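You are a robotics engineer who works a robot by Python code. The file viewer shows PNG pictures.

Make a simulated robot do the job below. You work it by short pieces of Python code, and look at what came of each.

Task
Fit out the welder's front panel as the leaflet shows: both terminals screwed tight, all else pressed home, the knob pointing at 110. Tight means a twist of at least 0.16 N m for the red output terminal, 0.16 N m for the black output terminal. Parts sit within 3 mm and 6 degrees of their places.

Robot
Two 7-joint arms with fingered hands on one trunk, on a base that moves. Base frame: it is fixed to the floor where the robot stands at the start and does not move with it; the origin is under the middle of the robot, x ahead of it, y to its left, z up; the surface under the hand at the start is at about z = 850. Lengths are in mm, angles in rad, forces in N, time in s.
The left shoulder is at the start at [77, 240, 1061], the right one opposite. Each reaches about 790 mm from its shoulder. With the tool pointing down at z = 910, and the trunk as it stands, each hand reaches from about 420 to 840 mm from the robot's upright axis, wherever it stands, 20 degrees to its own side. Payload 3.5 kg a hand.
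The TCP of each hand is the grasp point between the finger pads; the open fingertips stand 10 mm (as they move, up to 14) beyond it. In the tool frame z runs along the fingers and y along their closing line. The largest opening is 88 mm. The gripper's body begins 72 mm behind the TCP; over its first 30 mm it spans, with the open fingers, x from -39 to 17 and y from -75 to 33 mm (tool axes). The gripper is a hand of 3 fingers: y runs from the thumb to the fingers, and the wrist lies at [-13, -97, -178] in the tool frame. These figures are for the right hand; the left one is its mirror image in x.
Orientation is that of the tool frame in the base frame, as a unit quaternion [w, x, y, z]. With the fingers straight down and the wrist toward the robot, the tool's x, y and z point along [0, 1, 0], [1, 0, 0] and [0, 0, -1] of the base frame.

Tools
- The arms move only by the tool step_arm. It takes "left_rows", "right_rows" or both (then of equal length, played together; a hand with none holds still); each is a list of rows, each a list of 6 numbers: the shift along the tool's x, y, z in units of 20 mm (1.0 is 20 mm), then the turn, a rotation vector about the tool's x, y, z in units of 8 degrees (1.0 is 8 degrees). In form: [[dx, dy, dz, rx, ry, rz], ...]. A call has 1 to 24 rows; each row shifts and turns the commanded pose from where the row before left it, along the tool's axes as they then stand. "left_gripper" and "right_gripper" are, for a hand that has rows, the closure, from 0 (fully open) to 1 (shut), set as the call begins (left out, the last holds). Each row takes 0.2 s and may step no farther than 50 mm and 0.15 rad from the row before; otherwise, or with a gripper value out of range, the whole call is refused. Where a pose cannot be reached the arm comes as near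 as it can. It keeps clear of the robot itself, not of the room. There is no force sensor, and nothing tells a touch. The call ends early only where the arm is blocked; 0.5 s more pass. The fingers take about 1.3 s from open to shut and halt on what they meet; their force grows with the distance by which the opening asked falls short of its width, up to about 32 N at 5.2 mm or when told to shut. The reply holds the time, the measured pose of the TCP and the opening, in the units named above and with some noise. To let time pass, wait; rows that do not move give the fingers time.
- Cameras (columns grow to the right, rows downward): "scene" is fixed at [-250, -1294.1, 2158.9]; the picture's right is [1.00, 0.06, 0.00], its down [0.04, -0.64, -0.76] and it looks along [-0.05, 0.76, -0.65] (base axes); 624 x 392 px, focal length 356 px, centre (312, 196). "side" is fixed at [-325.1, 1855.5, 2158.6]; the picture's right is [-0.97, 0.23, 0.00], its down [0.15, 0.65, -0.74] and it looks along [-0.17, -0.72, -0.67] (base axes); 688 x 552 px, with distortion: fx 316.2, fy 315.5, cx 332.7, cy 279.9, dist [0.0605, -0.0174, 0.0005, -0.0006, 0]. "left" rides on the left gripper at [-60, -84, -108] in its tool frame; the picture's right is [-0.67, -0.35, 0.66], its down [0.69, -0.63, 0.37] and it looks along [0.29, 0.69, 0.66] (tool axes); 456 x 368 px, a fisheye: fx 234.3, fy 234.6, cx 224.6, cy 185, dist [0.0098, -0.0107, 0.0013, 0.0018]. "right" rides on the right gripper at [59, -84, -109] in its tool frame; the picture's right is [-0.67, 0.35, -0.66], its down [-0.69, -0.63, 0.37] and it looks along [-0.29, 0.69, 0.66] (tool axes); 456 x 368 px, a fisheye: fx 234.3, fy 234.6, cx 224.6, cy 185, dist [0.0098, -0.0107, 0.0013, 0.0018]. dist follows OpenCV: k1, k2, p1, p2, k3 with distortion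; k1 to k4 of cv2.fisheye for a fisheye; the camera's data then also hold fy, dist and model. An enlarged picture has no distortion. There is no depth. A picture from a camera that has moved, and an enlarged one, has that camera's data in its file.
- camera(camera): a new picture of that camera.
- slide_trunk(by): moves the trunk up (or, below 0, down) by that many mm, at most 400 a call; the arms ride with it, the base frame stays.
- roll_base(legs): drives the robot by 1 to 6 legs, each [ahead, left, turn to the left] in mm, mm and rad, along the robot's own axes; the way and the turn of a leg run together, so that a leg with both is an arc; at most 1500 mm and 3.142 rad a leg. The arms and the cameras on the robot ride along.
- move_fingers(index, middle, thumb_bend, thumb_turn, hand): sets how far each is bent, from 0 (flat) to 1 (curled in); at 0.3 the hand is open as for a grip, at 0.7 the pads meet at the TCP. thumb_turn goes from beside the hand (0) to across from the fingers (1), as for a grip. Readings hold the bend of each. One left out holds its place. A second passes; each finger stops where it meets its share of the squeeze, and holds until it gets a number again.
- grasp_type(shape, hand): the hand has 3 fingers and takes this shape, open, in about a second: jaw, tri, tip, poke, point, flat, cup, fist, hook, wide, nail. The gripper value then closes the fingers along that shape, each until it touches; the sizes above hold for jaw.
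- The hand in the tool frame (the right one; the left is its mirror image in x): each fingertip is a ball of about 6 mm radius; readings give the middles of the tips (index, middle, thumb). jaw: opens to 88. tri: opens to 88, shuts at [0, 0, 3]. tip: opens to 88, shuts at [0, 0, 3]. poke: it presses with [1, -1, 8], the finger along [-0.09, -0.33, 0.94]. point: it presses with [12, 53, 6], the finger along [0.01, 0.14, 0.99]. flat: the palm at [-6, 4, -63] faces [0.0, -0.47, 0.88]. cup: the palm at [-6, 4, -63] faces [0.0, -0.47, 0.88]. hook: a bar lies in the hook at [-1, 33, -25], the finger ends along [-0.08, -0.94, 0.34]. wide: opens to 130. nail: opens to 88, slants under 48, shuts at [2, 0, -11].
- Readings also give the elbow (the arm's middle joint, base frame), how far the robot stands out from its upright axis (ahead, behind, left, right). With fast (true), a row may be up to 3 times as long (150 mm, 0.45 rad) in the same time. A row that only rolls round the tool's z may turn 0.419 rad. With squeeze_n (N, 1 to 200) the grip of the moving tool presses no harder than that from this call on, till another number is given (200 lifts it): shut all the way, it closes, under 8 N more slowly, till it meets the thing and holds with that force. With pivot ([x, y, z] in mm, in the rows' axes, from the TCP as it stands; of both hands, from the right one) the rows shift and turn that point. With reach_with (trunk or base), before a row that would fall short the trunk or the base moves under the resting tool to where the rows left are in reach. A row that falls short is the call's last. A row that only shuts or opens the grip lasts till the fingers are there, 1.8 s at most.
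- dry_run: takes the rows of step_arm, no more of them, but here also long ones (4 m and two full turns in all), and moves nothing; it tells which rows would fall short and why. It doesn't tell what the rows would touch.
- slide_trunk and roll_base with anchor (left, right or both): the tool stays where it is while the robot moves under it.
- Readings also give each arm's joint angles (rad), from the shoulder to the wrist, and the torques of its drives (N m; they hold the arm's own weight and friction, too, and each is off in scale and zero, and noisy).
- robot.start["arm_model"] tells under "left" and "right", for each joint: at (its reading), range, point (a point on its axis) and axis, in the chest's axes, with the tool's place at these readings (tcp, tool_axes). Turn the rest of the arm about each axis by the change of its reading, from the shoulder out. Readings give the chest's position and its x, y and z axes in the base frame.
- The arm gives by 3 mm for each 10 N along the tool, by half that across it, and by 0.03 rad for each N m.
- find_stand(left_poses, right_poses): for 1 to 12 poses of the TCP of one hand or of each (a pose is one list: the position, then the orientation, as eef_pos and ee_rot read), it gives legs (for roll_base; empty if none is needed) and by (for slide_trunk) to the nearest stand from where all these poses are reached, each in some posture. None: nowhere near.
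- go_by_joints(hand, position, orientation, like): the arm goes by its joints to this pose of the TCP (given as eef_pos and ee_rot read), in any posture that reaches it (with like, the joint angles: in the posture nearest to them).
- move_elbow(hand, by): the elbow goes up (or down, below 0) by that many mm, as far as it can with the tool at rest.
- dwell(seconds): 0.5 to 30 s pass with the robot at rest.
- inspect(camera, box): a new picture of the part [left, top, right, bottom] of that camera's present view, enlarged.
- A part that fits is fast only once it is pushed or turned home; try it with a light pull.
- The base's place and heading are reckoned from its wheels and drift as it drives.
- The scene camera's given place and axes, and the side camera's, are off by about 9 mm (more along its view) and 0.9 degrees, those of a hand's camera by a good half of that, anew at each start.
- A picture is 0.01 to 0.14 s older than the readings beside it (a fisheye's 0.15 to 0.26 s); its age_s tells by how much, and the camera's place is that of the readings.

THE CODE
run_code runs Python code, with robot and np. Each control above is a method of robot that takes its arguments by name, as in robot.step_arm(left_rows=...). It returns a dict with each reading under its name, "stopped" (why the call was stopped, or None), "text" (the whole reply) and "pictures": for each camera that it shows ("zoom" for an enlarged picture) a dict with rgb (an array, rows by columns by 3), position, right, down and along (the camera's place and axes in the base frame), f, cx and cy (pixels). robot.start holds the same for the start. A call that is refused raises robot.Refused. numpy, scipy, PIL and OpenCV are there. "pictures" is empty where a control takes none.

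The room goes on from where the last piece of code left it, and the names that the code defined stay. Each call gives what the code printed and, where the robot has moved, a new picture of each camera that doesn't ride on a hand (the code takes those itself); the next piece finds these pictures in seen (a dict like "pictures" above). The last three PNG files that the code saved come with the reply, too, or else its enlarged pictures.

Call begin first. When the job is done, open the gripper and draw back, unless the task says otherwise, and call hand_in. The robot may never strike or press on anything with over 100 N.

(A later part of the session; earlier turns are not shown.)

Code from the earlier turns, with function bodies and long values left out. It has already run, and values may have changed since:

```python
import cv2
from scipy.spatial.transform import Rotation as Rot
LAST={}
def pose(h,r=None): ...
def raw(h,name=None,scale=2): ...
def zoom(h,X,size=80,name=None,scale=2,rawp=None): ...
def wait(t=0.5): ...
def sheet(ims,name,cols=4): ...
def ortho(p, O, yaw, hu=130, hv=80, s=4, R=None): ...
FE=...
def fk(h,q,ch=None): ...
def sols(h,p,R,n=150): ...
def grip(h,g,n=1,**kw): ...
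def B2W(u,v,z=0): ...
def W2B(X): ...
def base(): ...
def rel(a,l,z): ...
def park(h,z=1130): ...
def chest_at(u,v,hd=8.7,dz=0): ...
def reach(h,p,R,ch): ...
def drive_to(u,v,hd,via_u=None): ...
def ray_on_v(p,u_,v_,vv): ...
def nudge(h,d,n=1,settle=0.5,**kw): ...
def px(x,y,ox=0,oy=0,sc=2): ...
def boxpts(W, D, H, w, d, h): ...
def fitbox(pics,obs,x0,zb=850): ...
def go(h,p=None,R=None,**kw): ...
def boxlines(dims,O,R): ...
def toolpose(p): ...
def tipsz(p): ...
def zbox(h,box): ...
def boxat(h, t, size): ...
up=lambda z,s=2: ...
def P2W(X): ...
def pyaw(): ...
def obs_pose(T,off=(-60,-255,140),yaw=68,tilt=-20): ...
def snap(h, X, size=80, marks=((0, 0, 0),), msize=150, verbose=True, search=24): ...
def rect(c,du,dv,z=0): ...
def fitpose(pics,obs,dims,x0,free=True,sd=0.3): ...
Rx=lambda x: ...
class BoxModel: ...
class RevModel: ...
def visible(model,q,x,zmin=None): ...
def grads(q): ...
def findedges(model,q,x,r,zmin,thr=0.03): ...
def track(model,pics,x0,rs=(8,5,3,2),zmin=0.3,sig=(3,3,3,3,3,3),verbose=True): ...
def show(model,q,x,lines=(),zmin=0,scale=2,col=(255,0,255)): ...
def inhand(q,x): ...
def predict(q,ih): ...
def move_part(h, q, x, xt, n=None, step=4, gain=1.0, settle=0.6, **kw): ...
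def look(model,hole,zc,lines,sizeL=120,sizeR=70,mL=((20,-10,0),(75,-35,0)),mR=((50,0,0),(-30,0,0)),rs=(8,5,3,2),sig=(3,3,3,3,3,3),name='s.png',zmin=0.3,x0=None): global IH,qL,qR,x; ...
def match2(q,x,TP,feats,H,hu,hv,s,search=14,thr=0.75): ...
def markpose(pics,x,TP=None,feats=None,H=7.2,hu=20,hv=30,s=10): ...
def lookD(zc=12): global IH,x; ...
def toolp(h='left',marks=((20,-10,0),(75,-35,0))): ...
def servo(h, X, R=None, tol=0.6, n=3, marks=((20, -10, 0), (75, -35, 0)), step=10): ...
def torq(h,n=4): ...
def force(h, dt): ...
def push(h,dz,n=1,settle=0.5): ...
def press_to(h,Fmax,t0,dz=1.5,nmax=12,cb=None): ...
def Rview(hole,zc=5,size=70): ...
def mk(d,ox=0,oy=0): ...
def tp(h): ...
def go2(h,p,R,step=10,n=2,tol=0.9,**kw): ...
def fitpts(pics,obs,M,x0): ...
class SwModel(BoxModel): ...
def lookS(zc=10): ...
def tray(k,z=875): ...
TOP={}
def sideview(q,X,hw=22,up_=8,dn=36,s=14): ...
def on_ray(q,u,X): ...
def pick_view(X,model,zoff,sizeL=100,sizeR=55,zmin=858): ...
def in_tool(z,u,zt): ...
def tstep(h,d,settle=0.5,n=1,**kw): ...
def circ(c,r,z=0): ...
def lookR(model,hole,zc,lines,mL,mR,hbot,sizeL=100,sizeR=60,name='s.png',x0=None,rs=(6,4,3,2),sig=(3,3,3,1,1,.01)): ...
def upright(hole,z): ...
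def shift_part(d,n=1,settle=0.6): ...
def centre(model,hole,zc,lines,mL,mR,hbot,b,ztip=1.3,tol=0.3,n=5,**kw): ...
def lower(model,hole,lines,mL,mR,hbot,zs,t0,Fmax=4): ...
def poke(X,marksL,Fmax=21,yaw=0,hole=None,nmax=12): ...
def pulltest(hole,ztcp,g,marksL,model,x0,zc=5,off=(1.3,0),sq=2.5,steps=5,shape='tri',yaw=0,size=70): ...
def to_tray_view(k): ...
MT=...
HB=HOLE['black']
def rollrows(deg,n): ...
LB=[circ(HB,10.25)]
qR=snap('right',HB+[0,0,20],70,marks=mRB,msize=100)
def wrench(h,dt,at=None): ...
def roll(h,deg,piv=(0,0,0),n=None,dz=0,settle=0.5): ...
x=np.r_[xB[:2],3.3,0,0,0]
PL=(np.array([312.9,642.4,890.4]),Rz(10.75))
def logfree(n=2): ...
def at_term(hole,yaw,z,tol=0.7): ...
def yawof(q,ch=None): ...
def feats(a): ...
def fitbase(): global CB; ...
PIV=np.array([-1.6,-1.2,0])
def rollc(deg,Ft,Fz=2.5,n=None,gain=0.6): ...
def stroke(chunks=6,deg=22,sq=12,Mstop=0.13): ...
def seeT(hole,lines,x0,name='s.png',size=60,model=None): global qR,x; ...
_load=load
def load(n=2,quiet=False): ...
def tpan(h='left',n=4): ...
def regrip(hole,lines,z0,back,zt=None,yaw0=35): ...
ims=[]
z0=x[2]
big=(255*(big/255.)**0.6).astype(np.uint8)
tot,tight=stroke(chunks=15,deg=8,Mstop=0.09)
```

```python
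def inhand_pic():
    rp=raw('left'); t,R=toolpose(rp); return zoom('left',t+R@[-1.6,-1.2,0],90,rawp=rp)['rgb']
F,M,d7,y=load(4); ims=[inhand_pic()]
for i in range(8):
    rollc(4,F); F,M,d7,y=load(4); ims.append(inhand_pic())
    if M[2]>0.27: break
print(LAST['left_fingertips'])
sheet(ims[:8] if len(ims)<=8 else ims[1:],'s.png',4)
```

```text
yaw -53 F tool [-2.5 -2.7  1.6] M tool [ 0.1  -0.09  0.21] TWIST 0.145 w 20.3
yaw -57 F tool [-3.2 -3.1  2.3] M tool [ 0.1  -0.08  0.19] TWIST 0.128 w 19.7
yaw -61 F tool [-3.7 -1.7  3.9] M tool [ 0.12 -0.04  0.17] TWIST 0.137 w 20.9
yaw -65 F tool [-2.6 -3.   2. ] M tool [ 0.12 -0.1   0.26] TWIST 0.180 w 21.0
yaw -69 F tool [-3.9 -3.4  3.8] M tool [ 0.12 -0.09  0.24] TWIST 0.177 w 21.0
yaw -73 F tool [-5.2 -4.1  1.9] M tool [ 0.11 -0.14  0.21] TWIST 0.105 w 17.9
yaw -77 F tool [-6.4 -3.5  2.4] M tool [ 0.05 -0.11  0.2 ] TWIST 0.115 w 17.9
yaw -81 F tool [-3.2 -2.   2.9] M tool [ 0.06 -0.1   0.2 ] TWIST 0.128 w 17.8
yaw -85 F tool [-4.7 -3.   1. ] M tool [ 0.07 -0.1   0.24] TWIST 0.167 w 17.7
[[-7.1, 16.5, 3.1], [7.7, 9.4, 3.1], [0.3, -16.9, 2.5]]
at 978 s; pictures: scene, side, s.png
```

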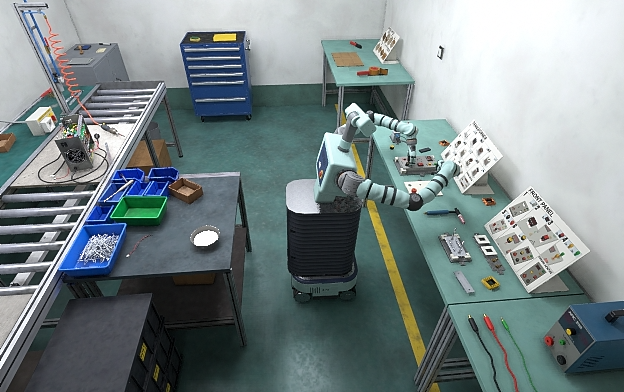

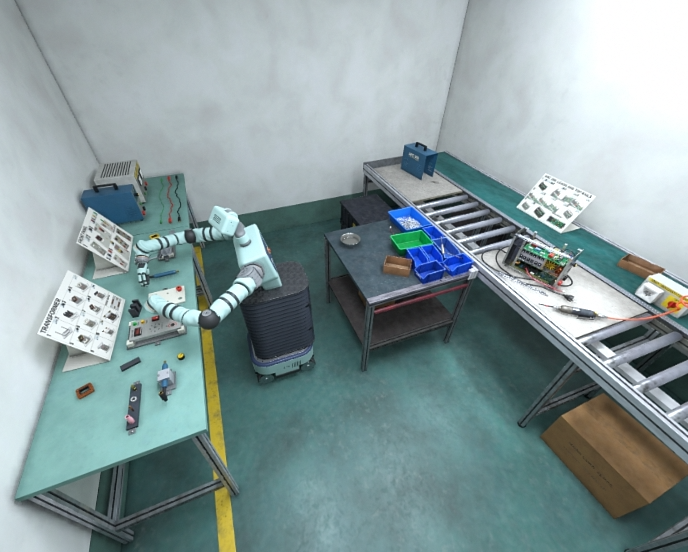

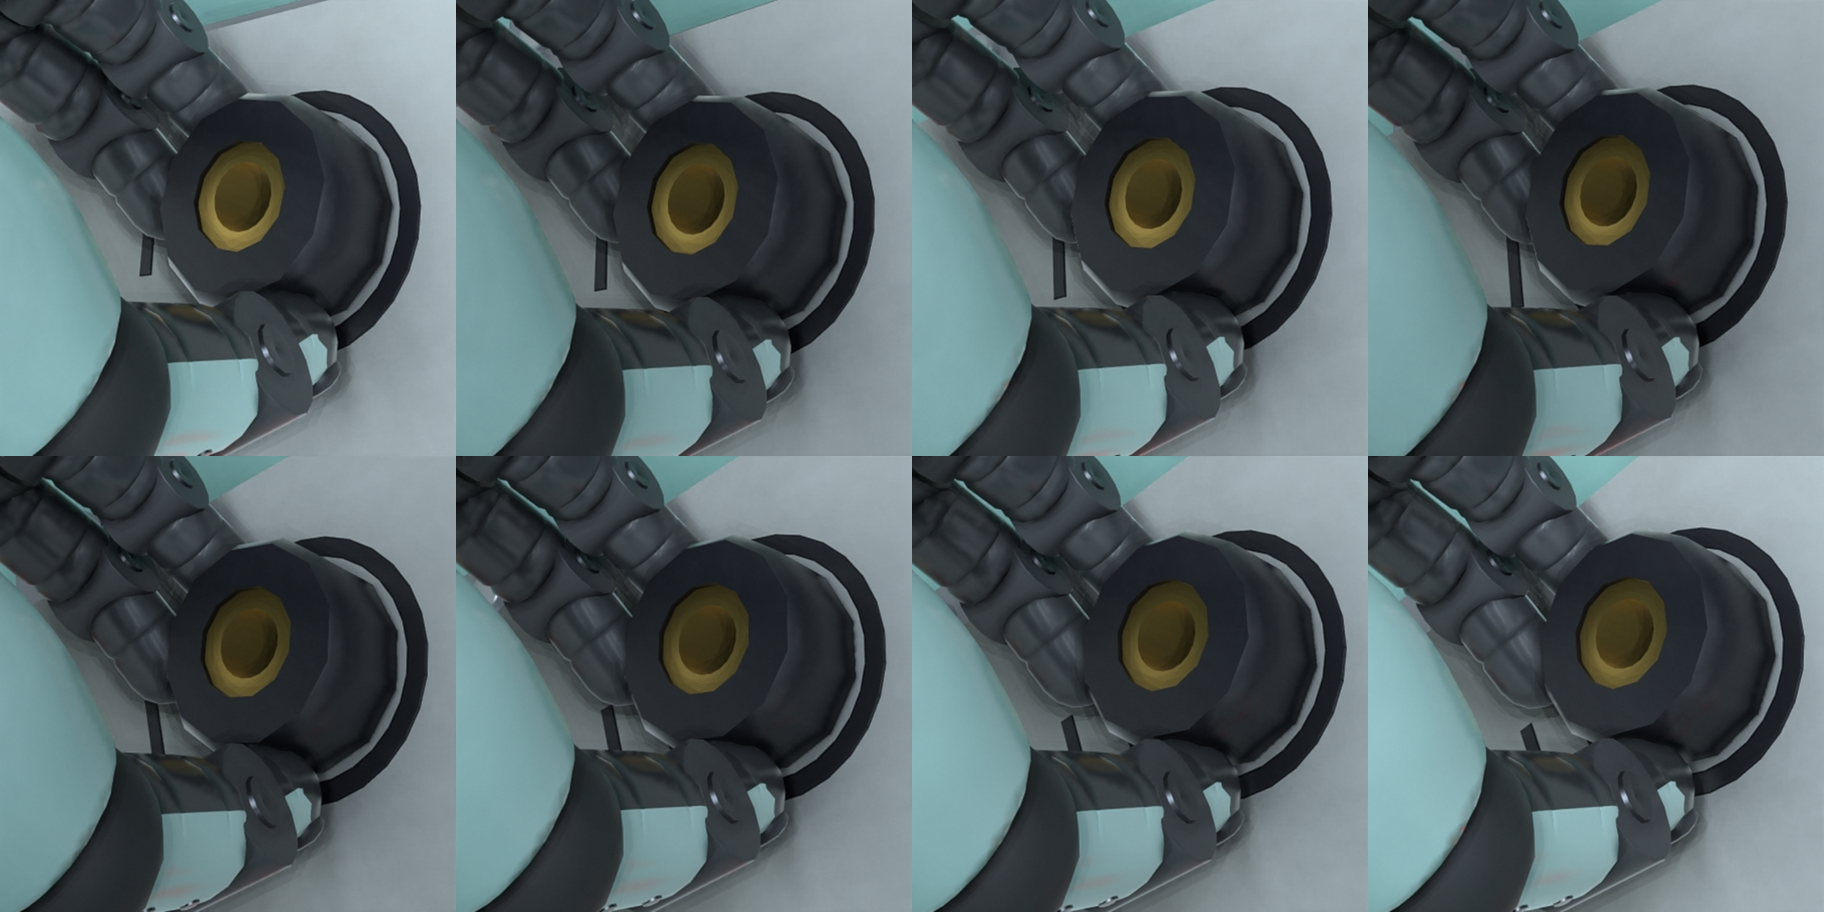

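```python
def phase(hole,ztop=14.2,keep=None):
    rp=raw('left'); z=zoom('left',PL[0]+PL[1]@(hole+[0,0,ztop]),70,rawp=rp)
    im=ortho(z,PL[0]+PL[1]@(hole+[0,0,ztop]),0,hu=18,hv=18,s=10,R=PL[1]).astype(np.float32)
    m=(im[...,0]+im[...,1])/2-im[...,2]; m=cv2.GaussianBlur(m,(0,0),1.2)
    bw=(m>12).astype(np.uint8); cs,_=cv2.findContours(bw,cv2.RETR_EXTERNAL,cv2.CHAIN_APPROX_NONE); c=max(cs,key=cv2.contourArea)[:,0].astype(float)
    c0=c.mean(0); d=c-c0; a=np.arctan2(-d[:,0],-d[:,1]); r=np.hypot(*d.T)
    A=np.column_stack([np.ones_like(a)]+[f(k*a) for k in (1,2,3,4,12) for f in (np.cos,np.sin)]); s=np.linalg.lstsq(A,r,rcond=None)[0]
    if keep is not None: keep.append(im.astype(np.uint8))
    return round(np.degrees(np.arctan2(s[-1],s[-2]))/12,1),round(np.hypot(s[-1],s[-2]),2)
im=regrip(HB,LB,-0.7,120+8); z0=x[2]; K=[]
print('phase',phase(HB,keep=K))
roll('left',20,PIV); print('phase',phase(HB,keep=K)); load(3)
grip('left',1.0,squeeze_n=24); F,M,d7,y=load(3); print('phase',phase(HB,keep=K))
for i in range(12):
    rollc(3,F); F,M,d7,y=load(3); print('     phase',phase(HB,keep=K))
    if M[2]>0.27: break
print(LAST['left_fingertips'])
sheet(K[:15],'s.png',5)
```

```text
z -0.68 xy [ 0.  -0.2] panel [313.49 641.74 889.72] [-0.05 -0.2  10.65]
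at [-0.65  0.33 12.83] [ 0.01 -0.1   0.04]
phase (np.float64(-3.8), np.float64(0.75))
phase (np.float64(-3.5), np.float64(0.74))
yaw 15 F tool [-0.8  0.5  0.6] M tool [ 0.04  0.11 -0.05] TWIST 0.036 w 44.7
yaw 15 F tool [-0.8  0.3  0.4] M tool [ 0.06  0.07 -0.03] TWIST 0.019 w 18.9
phase (np.float64(-3.3), np.float64(0.79))
yaw 12 F tool [-2.8  1.1  2.4] M tool [0.03 0.13 0.03] TWIST 0.124 w 17.6
     phase (np.float64(-3.5), np.float64(0.77))
yaw 9 F tool [-3.5  0.7  2.3] M tool [0.06 0.15 0.11] TWIST 0.216 w 17.7
     phase (np.float64(-4.2), np.float64(0.75))
yaw 6 F tool [-3.6 -1.2  0.3] M tool [ 0.11 -0.03  0.21] TWIST 0.183 w 16.8
     phase (np.float64(-6.3), np.float64(0.76))
yaw 3 F tool [-9.6  1.6  2.6] M tool [0.12 0.02 0.03] TWIST 0.045 w 16.3
     phase (np.float64(-6.0), np.float64(0.74))
yaw -0 F tool [-8.5 -1.9  2.9] M tool [0.11 0.01 0.01] TWIST 0.016 w 16.7
     phase (np.float64(-6.0), np.float64(0.77))
yaw -3 F tool [-7.4  1.2  2.8] M tool [0.09 0.04 0.13] TWIST 0.155 w 15.9
     phase (np.float64(-6.0), np.float64(0.75))
yaw -5 F tool [-8.   0.6  3.1] M tool [0.08 0.08 0.22] TWIST 0.278 w 13.9
     phase (np.float64(-12.5), np.float64(0.77))
[[-11.3, 16.0, 3.1], [7.2, 5.9, 1.9], [1.6, -15.8, 0.7]]
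at 1006 s; pictures: scene, side, s.png
```

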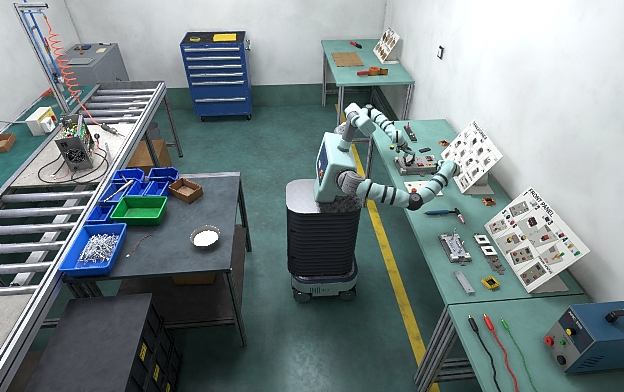

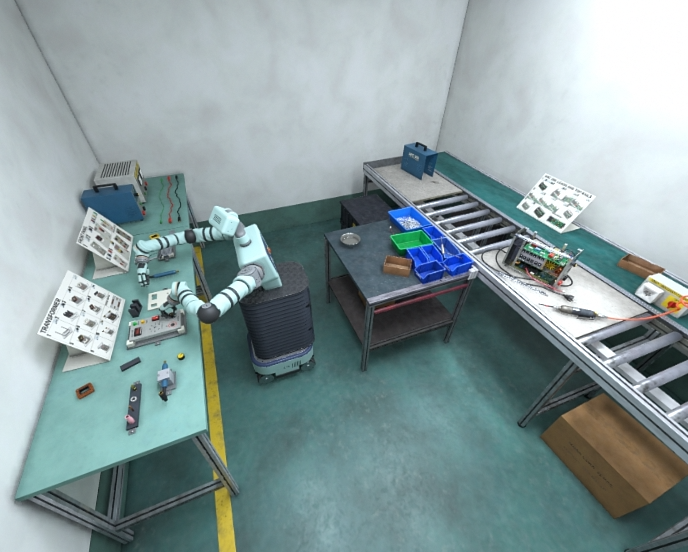

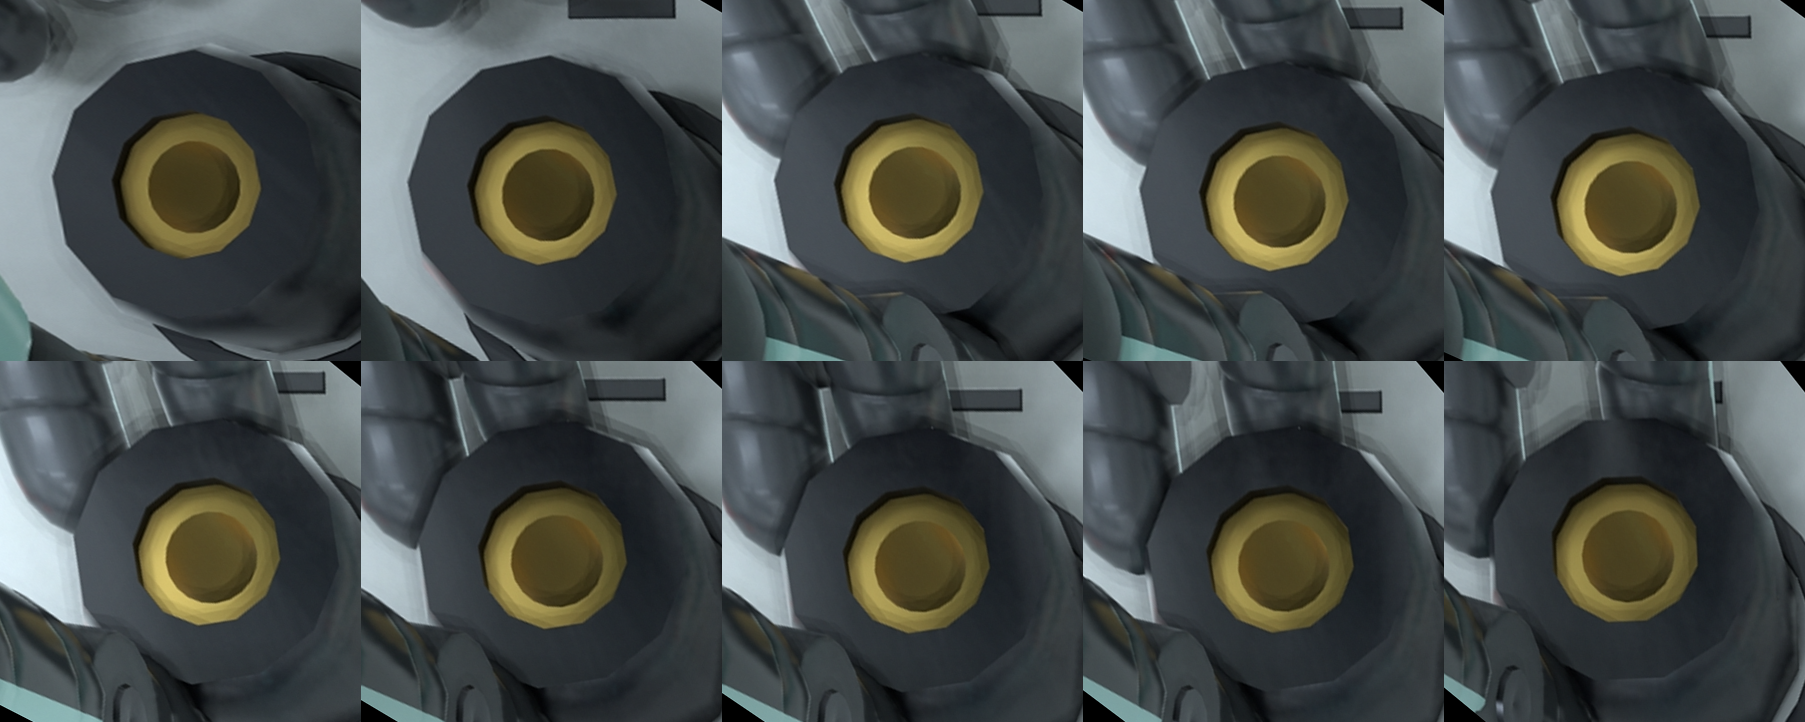

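```python
grip('left',0.5); wait(0.5); K=[]
print('phase',phase(HB,keep=K)); load(3)
at_term(HB,0,13.0,tol=0.9); print('phase',phase(HB,keep=K)); F0,M0,_,_=load(5)
grip('left',1.0,squeeze_n=20); F,M,d7,y=load(3); print('phase',phase(HB,keep=K))
for i in range(7):
    rollc(2,F); F,M,d7,y=load(3); print('     phase',phase(HB,keep=K),'net',round(M[2]-M0[2],3))
    if M[2]-M0[2]>0.2: break
print(LAST['left_fingertips'])
grip('left',0.5); wait(0.5); print('phase',phase(HB,keep=K)); load(3)
sheet(K[:15],'s.png',5)
```

```text
phase (np.float64(12.7), np.float64(0.75))
yaw -6 F tool [-0.7  0.9  0.8] M tool [ 0.07  0.1  -0.04] TWIST 0.031 w 44.3
at [ 0.37 -0.48 13.31] [-0.02 -0.03 -0.11]
phase (np.float64(12.8), np.float64(0.77))
yaw -0 F tool [-0.7  0.7  0.5] M tool [ 0.07  0.1  -0.04] TWIST 0.041 w 44.3
yaw -0 F tool [-1.9  0.5 -0. ] M tool [ 0.07  0.12 -0.02] TWIST 0.070 w 21.8
phase (np.float64(13.0), np.float64(0.72))
yaw -2 F tool [-2.4 -0.   2.3] M tool [0.1  0.09 0.05] TWIST 0.116 w 19.6
     phase (np.float64(12.7), np.float64(0.75)) net 0.074
yaw -4 F tool [-1.5  1.1  0.5] M tool [0.09 0.1  0.05] TWIST 0.130 w 18.6
     phase (np.float64(12.6), np.float64(0.78)) net 0.089
yaw -6 F tool [-2.1 -0.6  1.7] M tool [ 0.1  -0.01  0.08] TWIST 0.077 w 18.1
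     phase (np.float64(13.1), np.float64(0.73)) net 0.036
yaw -8 F tool [-4.9  0.7  2.7] M tool [ 0.11 -0.01  0.09] TWIST 0.084 w 17.7
     phase (np.float64(12.7), np.float64(0.71)) net 0.043
yaw -10 F tool [-3.4  0.5  2.2] M tool [0.1  0.05 0.04] TWIST 0.071 w 17.5
     phase (np.float64(13.2), np.float64(0.73)) net 0.03
yaw -12 F tool [-4.4  0.2  2.2] M tool [0.13 0.09 0.02] TWIST 0.086 w 17.5
     phase (np.float64(12.8), np.float64(0.77)) net 0.045
yaw -14 F tool [-2.   1.6  2.8] M tool [0.08 0.1  0.04] TWIST 0.113 w 17.5
     phase (np.float64(12.7), np.float64(0.71)) net 0.071
[[-7.7, 16.1, 3.2], [7.8, 9.9, 3.7], [-0.8, -19.1, 1.6]]
phase (np.float64(13.0), np.float64(0.7))
yaw -14 F tool [-0.6  1.   0.6] M tool [ 0.09  0.08 -0.03] TWIST 0.030 w 43.9
at 1033 s; pictures: scene, side, s.png
```

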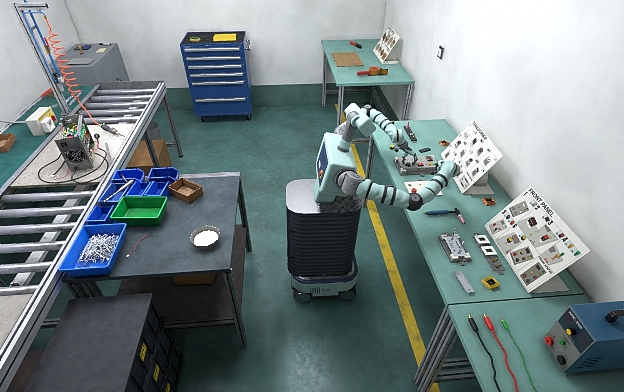

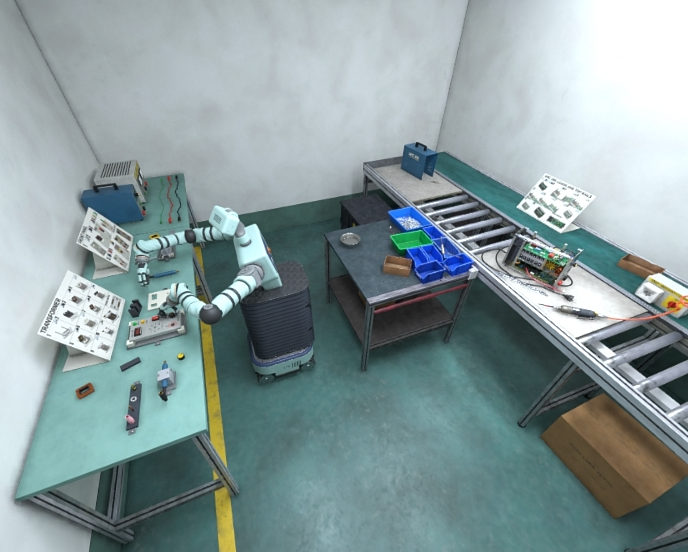

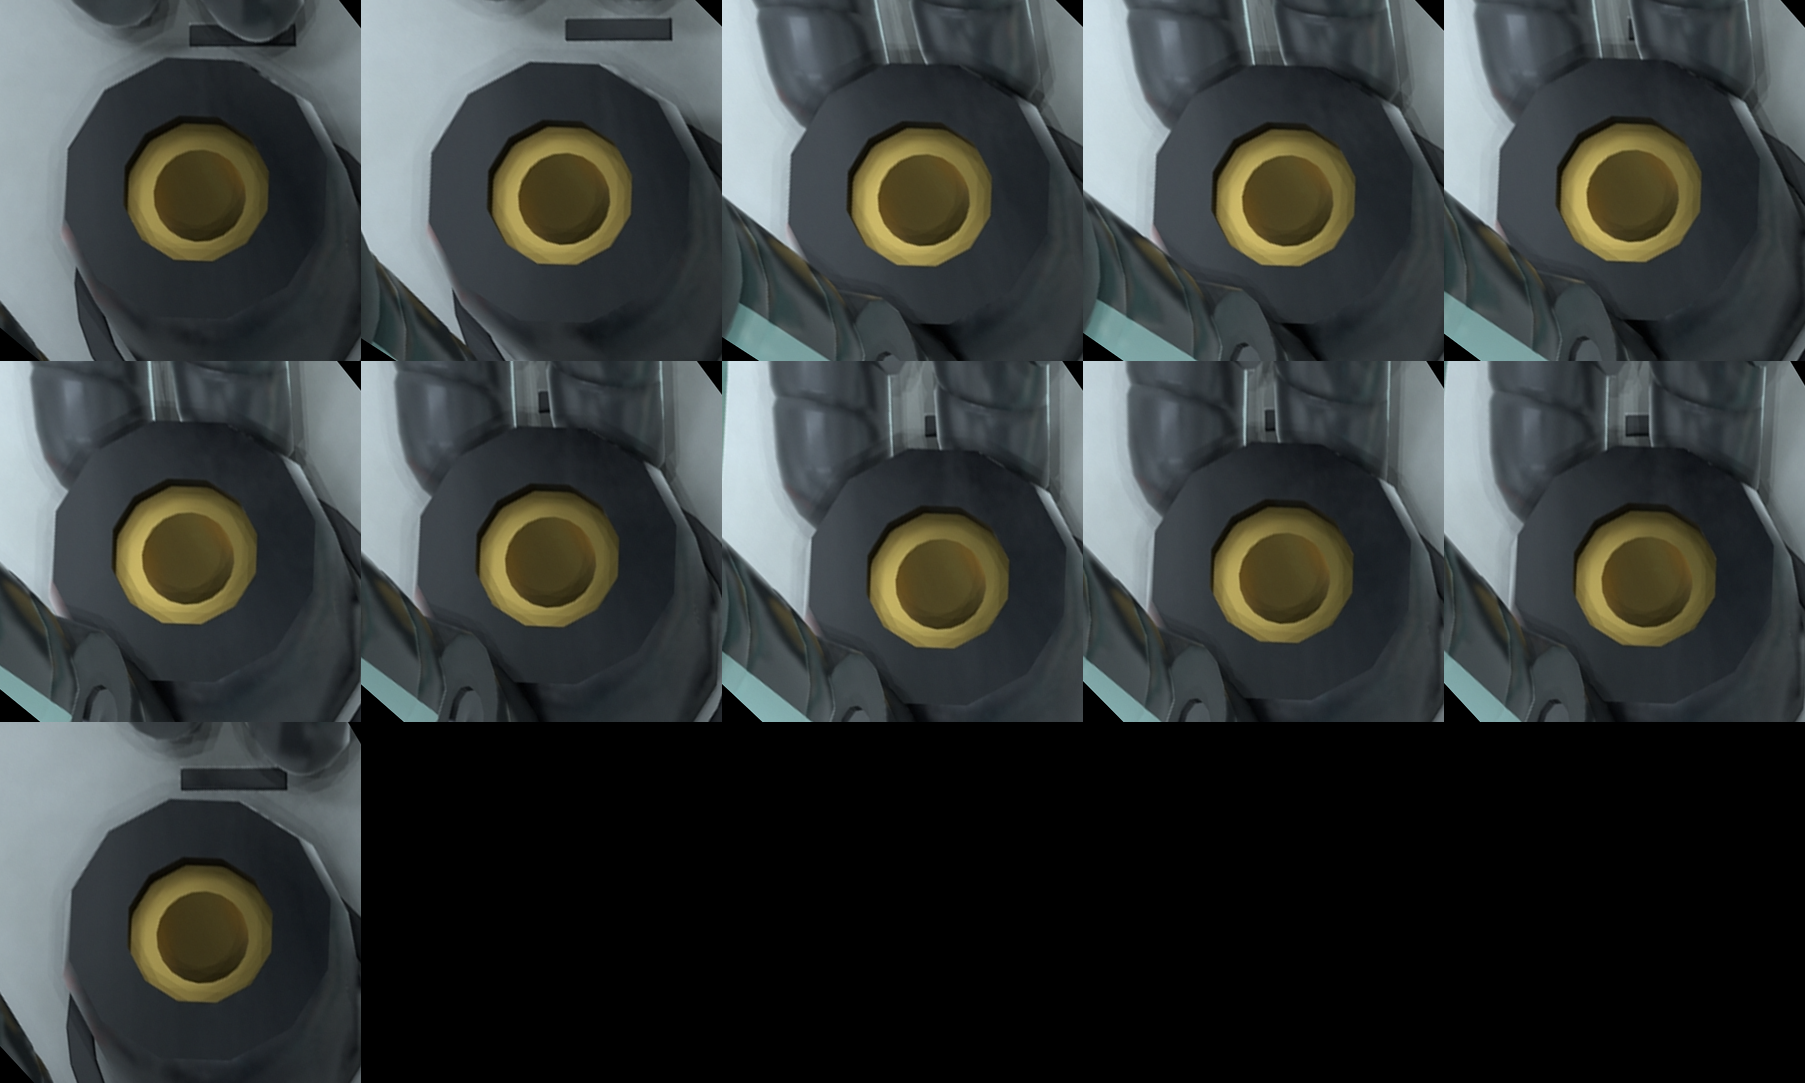

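```python
def load_now():
    y=yawof(LAST['left_joint angles']); dt=np.array(LAST['left_joint torques'])-feats(y)@CB
    p,R,pts,axs=fk('left',LAST['left_joint angles']); c=p+R@np.array([0,-1,4.])
    J=np.hstack([np.cross(axs,c-pts)/1000,axs]); w=1/np.array([.15,.15,.08,.1,.02,.02,.015])
    A=np.vstack([J*w[:,None],np.diag([0,0,0,1/.06,1/.06,0])[3:5]]); W=np.linalg.lstsq(A,np.r_[dt*w,0,0],rcond=None)[0]
    Ft=R.T@W[:3]; Mt=R.T@W[3:]; return Ft,Mt[2]+0.75*Mt[1]
def tighten(hole,yaw,sq=26,step=4,n=6,Mnet=0.24,z=13.0):
    K=[]; at_term(hole,yaw,z,tol=0.9); p0=phase(hole,keep=K); F0,M0,_,_=load(5); print('phase',p0)
    grip('left',1.0,squeeze_n=sq); F,m=load_now(); print('gripped',F.round(1),round(m-M0[2],3),LAST['left_fingertips'])
    for i in range(n):
        rollc(step,F,n=1); F,m=load_now(); ph=phase(hole,keep=K)
        print('F',F.round(1),'net twist %.3f'%(m-M0[2]),'phase',ph[0],'w',LAST['left_width'],LAST['left_fingertips'])
        if m-M0[2]>Mnet: break
    load(2); print('phase',phase(hole,keep=K))
    grip('left',0.5); wait(0.5); print('released, phase',phase(hole,keep=K)); load(3)
    sheet(K[:10],'s.png',5)
tighten(HB,15,Mnet=0.21)
```

```text
at [-0.25  1.48 13.77] [-0.2  -0.19 -0.23]
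yaw 15 F tool [-0.7  0.4  0.5] M tool [ 0.02  0.1  -0.04] TWIST 0.033 w 43.9
phase (np.float64(12.5), np.float64(0.76))
gripped [-0.8 -1.3  0.9] -0.018 [[-6.8, 16.9, 3.9], [6.4, 12.0, 4.7], [-0.5, -23.1, 2.7]]
F [-2.   0.2 -0.2] net twist -0.050 phase 12.9 w 16.7 [[-8.2, 14.6, 2.9], [7.1, 11.1, 2.1], [-1.1, -19.2, 1.8]]
F [-8.4  5.2  3.3] net twist 0.040 phase 12.2 w 14.5 [[-8.1, 15.8, 3.6], [9.2, 3.8, 1.7], [-2.7, -18.9, 1.0]]
F [-10.2   2.    1.2] net twist 0.105 phase 11.8 w 13.5 [[-4.0, 14.7, 3.1], [7.2, 4.0, 0.2], [4.1, -14.3, 0.4]]
F [-10.5 -17.3   0.5] net twist 0.118 phase 11.1 w 3.3 [[-5.4, 9.7, 3.5], [6.7, 4.3, 1.9], [4.5, 1.5, -3.4]]
F [-10.8 -18.2   1.6] net twist 0.124 phase 11.6 w 0.0 [[-5.1, 6.4, 4.0], [6.5, 1.6, 2.8], [4.3, 0.1, -1.9]]
F [ -9.7 -18.6   0.8] net twist 0.170 phase 11.2 w 0.0 [[-5.7, 6.8, 4.1], [6.5, 1.6, 2.8], [3.0, -0.2, -2.5]]
yaw -9 F tool [-10.3 -17.7   2. ] M tool [ 0.19 -0.01  0.23] TWIST 0.223 w 0.0
phase (np.float64(11.8), np.float64(0.72))
released, phase (np.float64(12.5), np.float64(0.68))
yaw -9 F tool [-0.5  0.9  0.4] M tool [ 0.1   0.07 -0.04] TWIST 0.019 w 44.8
at 1050 s; pictures: scene, side, s.png
```

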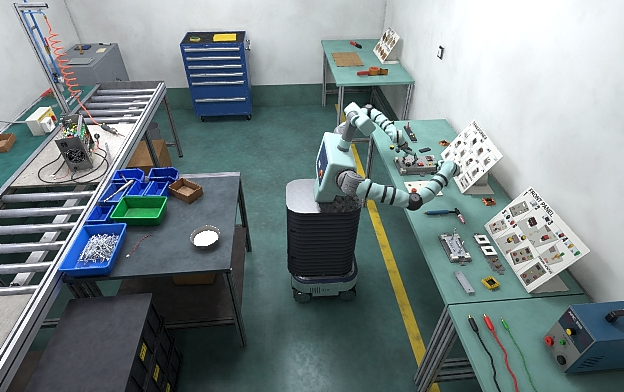

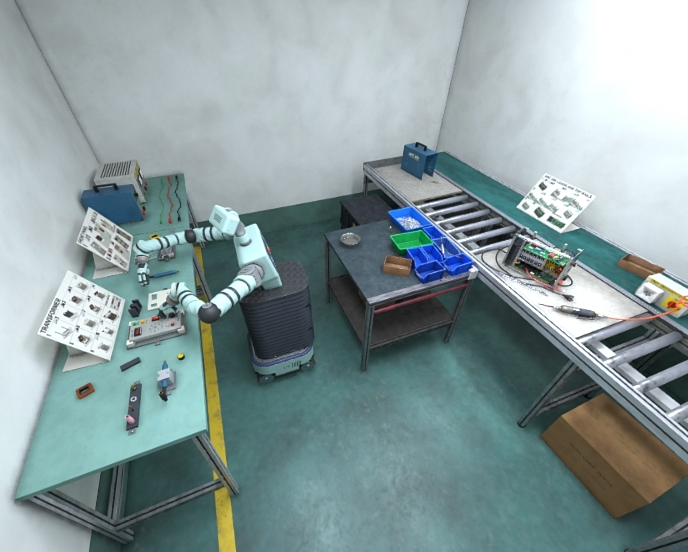

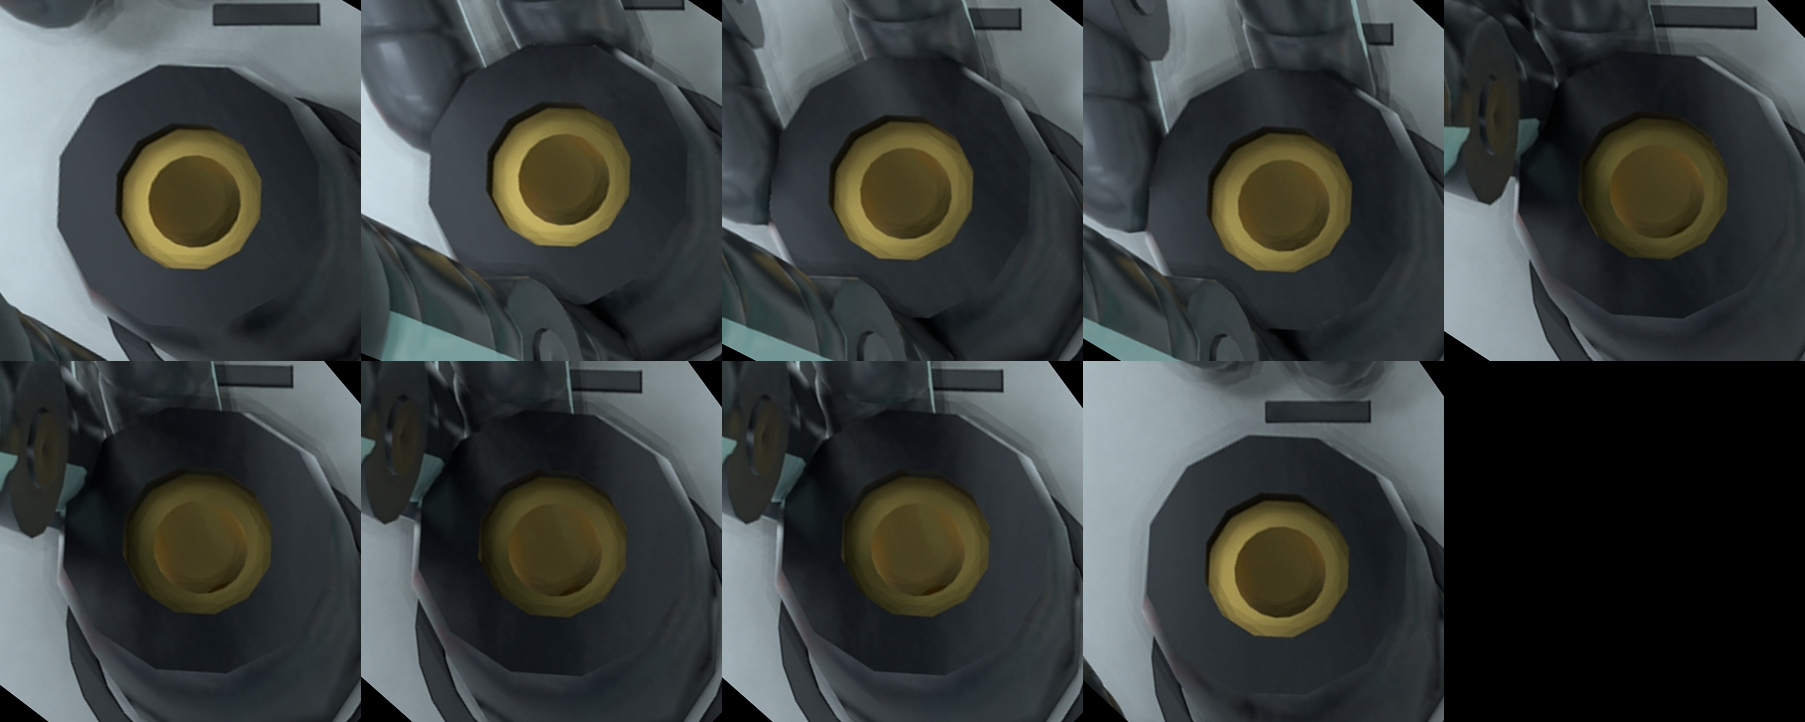

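```python
im=seeT(HB,LB,np.r_[HB[:2]+[0,-0.2],-0.7,0,0,0],size=50)
def tighten(hole,yaw,sq=20,step=3,n=6,Mnet=0.24,z=12.8,piv=(0.2,-1.0,0)):
    global PIV
    old=PIV.copy(); PIV=np.array(piv,float)
    K=[]; at_term(hole,yaw,z,tol=0.7); p0=phase(hole,keep=K); F0,M0,_,_=load(5); print('phase',p0)
    grip('left',1.0,squeeze_n=sq); wait(0.5); F,m=load_now(); print('gripped',F.round(1),round(m-M0[2],3),LAST['left_fingertips'])
    for i in range(n):
        rollc(step,np.array([0,0,F[2]]),n=1); F,m=load_now(); ph=phase(hole,keep=K); ft=np.array(LAST['left_fingertips'])
        print('F',F.round(1),'net twist %.3f'%(m-M0[2]),'phase',ph[0],'w',LAST['left_width'],LAST['left_fingertips'])
        if m-M0[2]>Mnet: break
        if np.hypot(F[0],F[1])>7.5 or abs(ft[0,1]-ft[1,1])>9: print('grip going sideways'); break
    load(1)
    grip('left',0.5); wait(0.5); print('released, phase',phase(hole,keep=K)); load(3); PIV=old
    sheet(K[:10],'s.png',5)
tighten(HB,15,Mnet=0.2,n=7)
```

```text
z -0.77 xy [ 0.  -0.2] panel [313.99 641.29 889.7 ] [-0.08 -0.22 10.57]
at [-0.83 -0.69 11.3 ] [-0.52  0.19  0.31]
yaw 15 F tool [-0.6  0.4  0.5] M tool [ 0.03  0.08 -0.05] TWIST 0.014 w 44.8
phase (np.float64(12.1), np.float64(0.82))
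gripped [-1.7  0.8 -0.2] 0.006 [[-7.0, 16.7, 3.3], [8.0, 14.9, 2.9], [1.1, -19.0, 1.6]]
F [-0.3  0.7  0.6] net twist 0.032 phase 11.2 w 23.0 [[-7.0, 16.7, 3.3], [8.0, 14.9, 2.9], [0.3, -19.1, 2.0]]
F [-1.6  0.8  2.6] net twist 0.078 phase 11.9 w 22.8 [[-7.0, 16.7, 3.3], [8.3, 13.6, 3.9], [-1.0, -19.3, 1.8]]
F [-2.   0.6  2.6] net twist 0.098 phase 11.1 w 20.3 [[-4.9, 15.7, 3.6], [6.9, 14.3, 3.1], [-1.9, -18.3, 1.3]]
F [-2.7  1.5  2.4] net twist 0.202 phase 11.9 w 20.1 [[-5.7, 17.0, 2.4], [6.9, 14.3, 3.1], [-1.9, -18.3, 1.3]]
yaw 3 F tool [-2.7  0.6  2.2] M tool [0.05 0.2  0.  ] TWIST 0.152 w 20.1
released, phase (np.float64(12.1), np.float64(0.76))
yaw 3 F tool [-0.6  0.6  0.5] M tool [ 0.05  0.09 -0.02] TWIST 0.048 w 44.2
at 1065 s; pictures: scene, side, s.png
```

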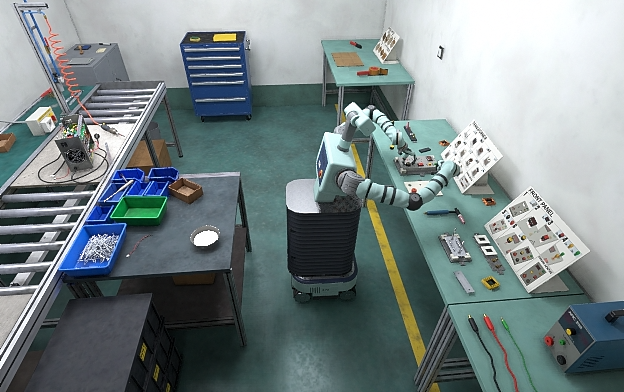

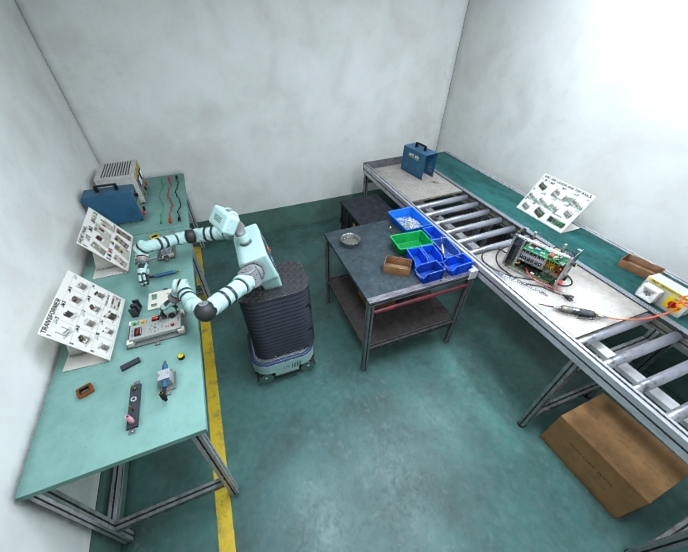

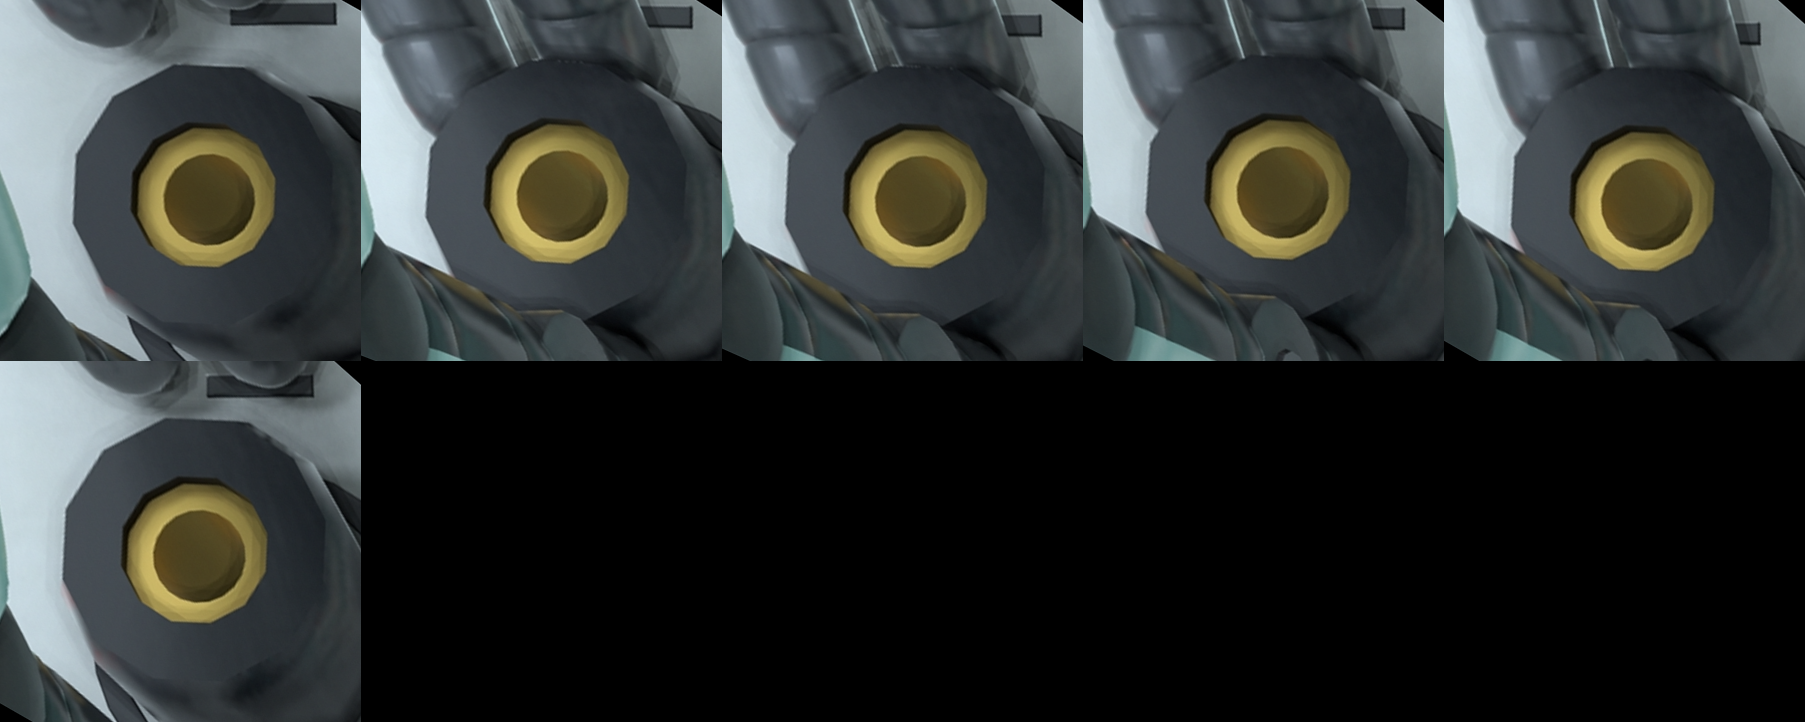

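```python
tighten(HB,18,Mnet=0.26,n=9,z=13.2,piv=(0.8,-1.0,0))
```

```text
at [ 1.15 -0.86 14.4 ] [-0.28 -0.09 -0.23]
yaw 18 F tool [-0.6  0.3  0.4] M tool [ 0.01  0.09 -0.04] TWIST 0.026 w 44.2
phase (np.float64(12.1), np.float64(0.75))
gripped [-0.2  1.  -0.5] 0.007 [[-7.3, 13.1, 2.9], [7.7, 14.9, 2.6], [0.5, -20.6, 1.7]]
F [0.1 0.6 2. ] net twist 0.085 phase 11.3 w 19.0 [[-7.3, 13.1, 2.9], [9.3, 14.3, 3.0], [-0.9, -19.2, 2.2]]
F [-0.1 -0.5  0.5] net twist 0.087 phase 11.4 w 19.2 [[-6.0, 14.4, 2.9], [9.3, 14.3, 3.0], [-1.3, -19.9, 1.7]]
F [-0.3  0.4  2.4] net twist 0.196 phase 11.7 w 18.4 [[-6.3, 12.9, 3.4], [8.5, 14.1, 2.9], [-1.3, -19.9, 1.7]]
F [-0.1  1.4  2. ] net twist 0.195 phase 11.4 w 18.3 [[-6.3, 12.9, 3.4], [8.5, 14.1, 2.9], [-1.3, -19.9, 1.7]]
F [-0.3  0.6  3. ] net twist 0.234 phase -11.5 w 18.0 [[-6.3, 12.9, 3.4], [8.5, 14.1, 2.9], [-3.3, -20.7, 1.9]]
F [-1.6  1.6  2.4] net twist 0.353 phase -14.6 w 17.8 [[-7.7, 13.0, 3.7], [8.5, 14.1, 2.9], [-2.7, -20.6, 1.9]]
yaw 0 F tool [-1.8  1.7  2.2] M tool [ 0.05 -0.01  0.3 ] TWIST 0.286 w 17.5
released, phase (np.float64(11.9), np.float64(0.79))
yaw -0 F tool [-0.7  0.6  0.4] M tool [ 0.05  0.09 -0.02] TWIST 0.040 w 43.5
at 1080 s; pictures: scene, side, s.png
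```

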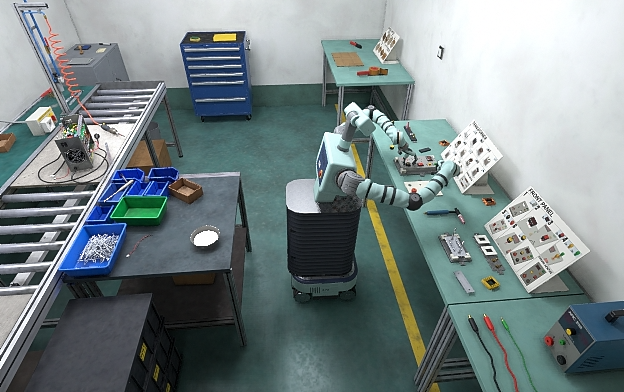

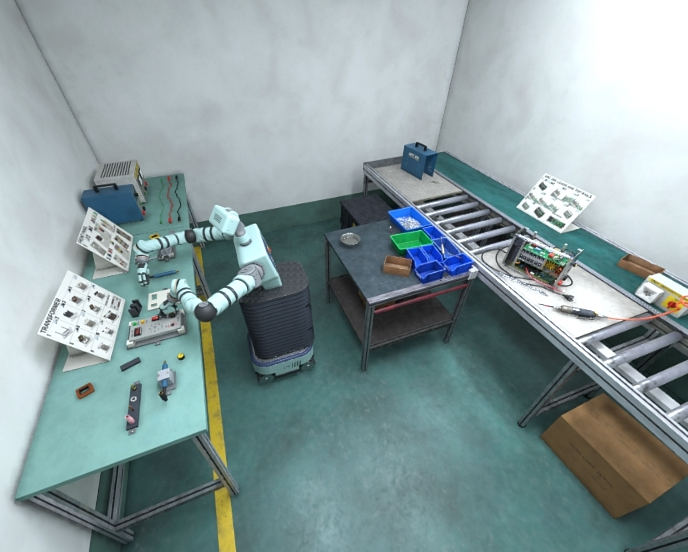

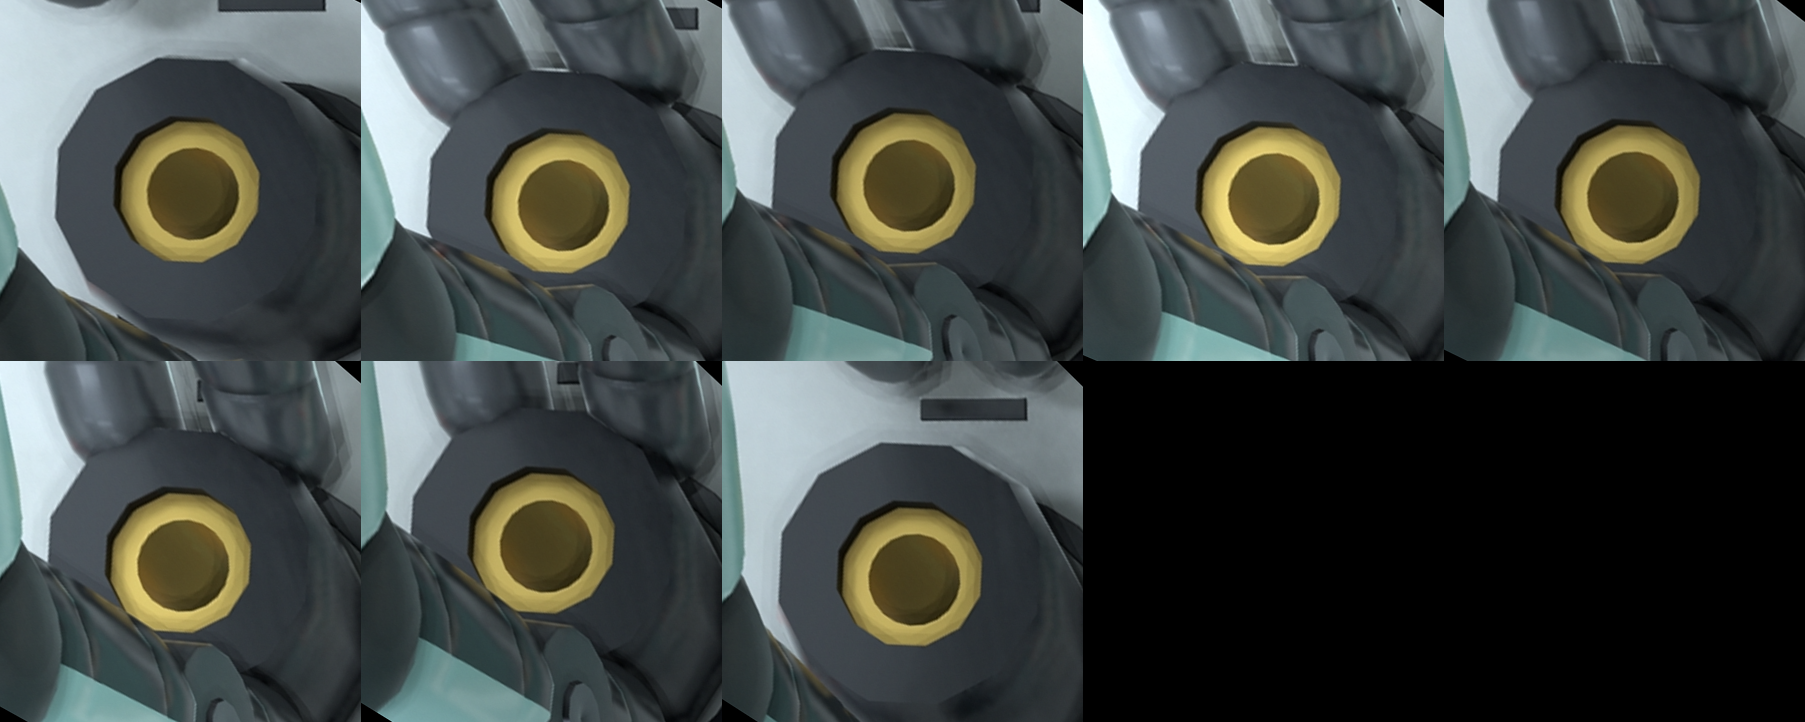

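```python
tstep('left',[0,0,-70],n=6)
for k in ['black','blackb','blackr']: FE.pop(k,None)
print(TOP, base(), pose('left'), pose('right'))
```

```text
{'yellow': array([305.77, 441.43, 879.22]), 'green': array([318.54, 372.86, 879.08]), 'black': array([241.91, 429.6 , 881.86]), 'red': array([254.96, 361.06, 881.91])} (array([-254. ,  336.7,    0. ]), np.float64(9.625690958197831)) (array([243.7, 594.1, 971.7]), array([[-0.18,  0.98, -0.  ],
       [ 0.98,  0.18,  0.  ],
       [ 0.  , -0.  , -1.  ]])) (array([374.2, 416.1, 980.2]), array([[-1.  ,  0.02,  0.01],
       [ 0.02,  0.93,  0.37],
       [ 0.  ,  0.37, -0.93]]))
at 1082 s; pictures: scene, side
```

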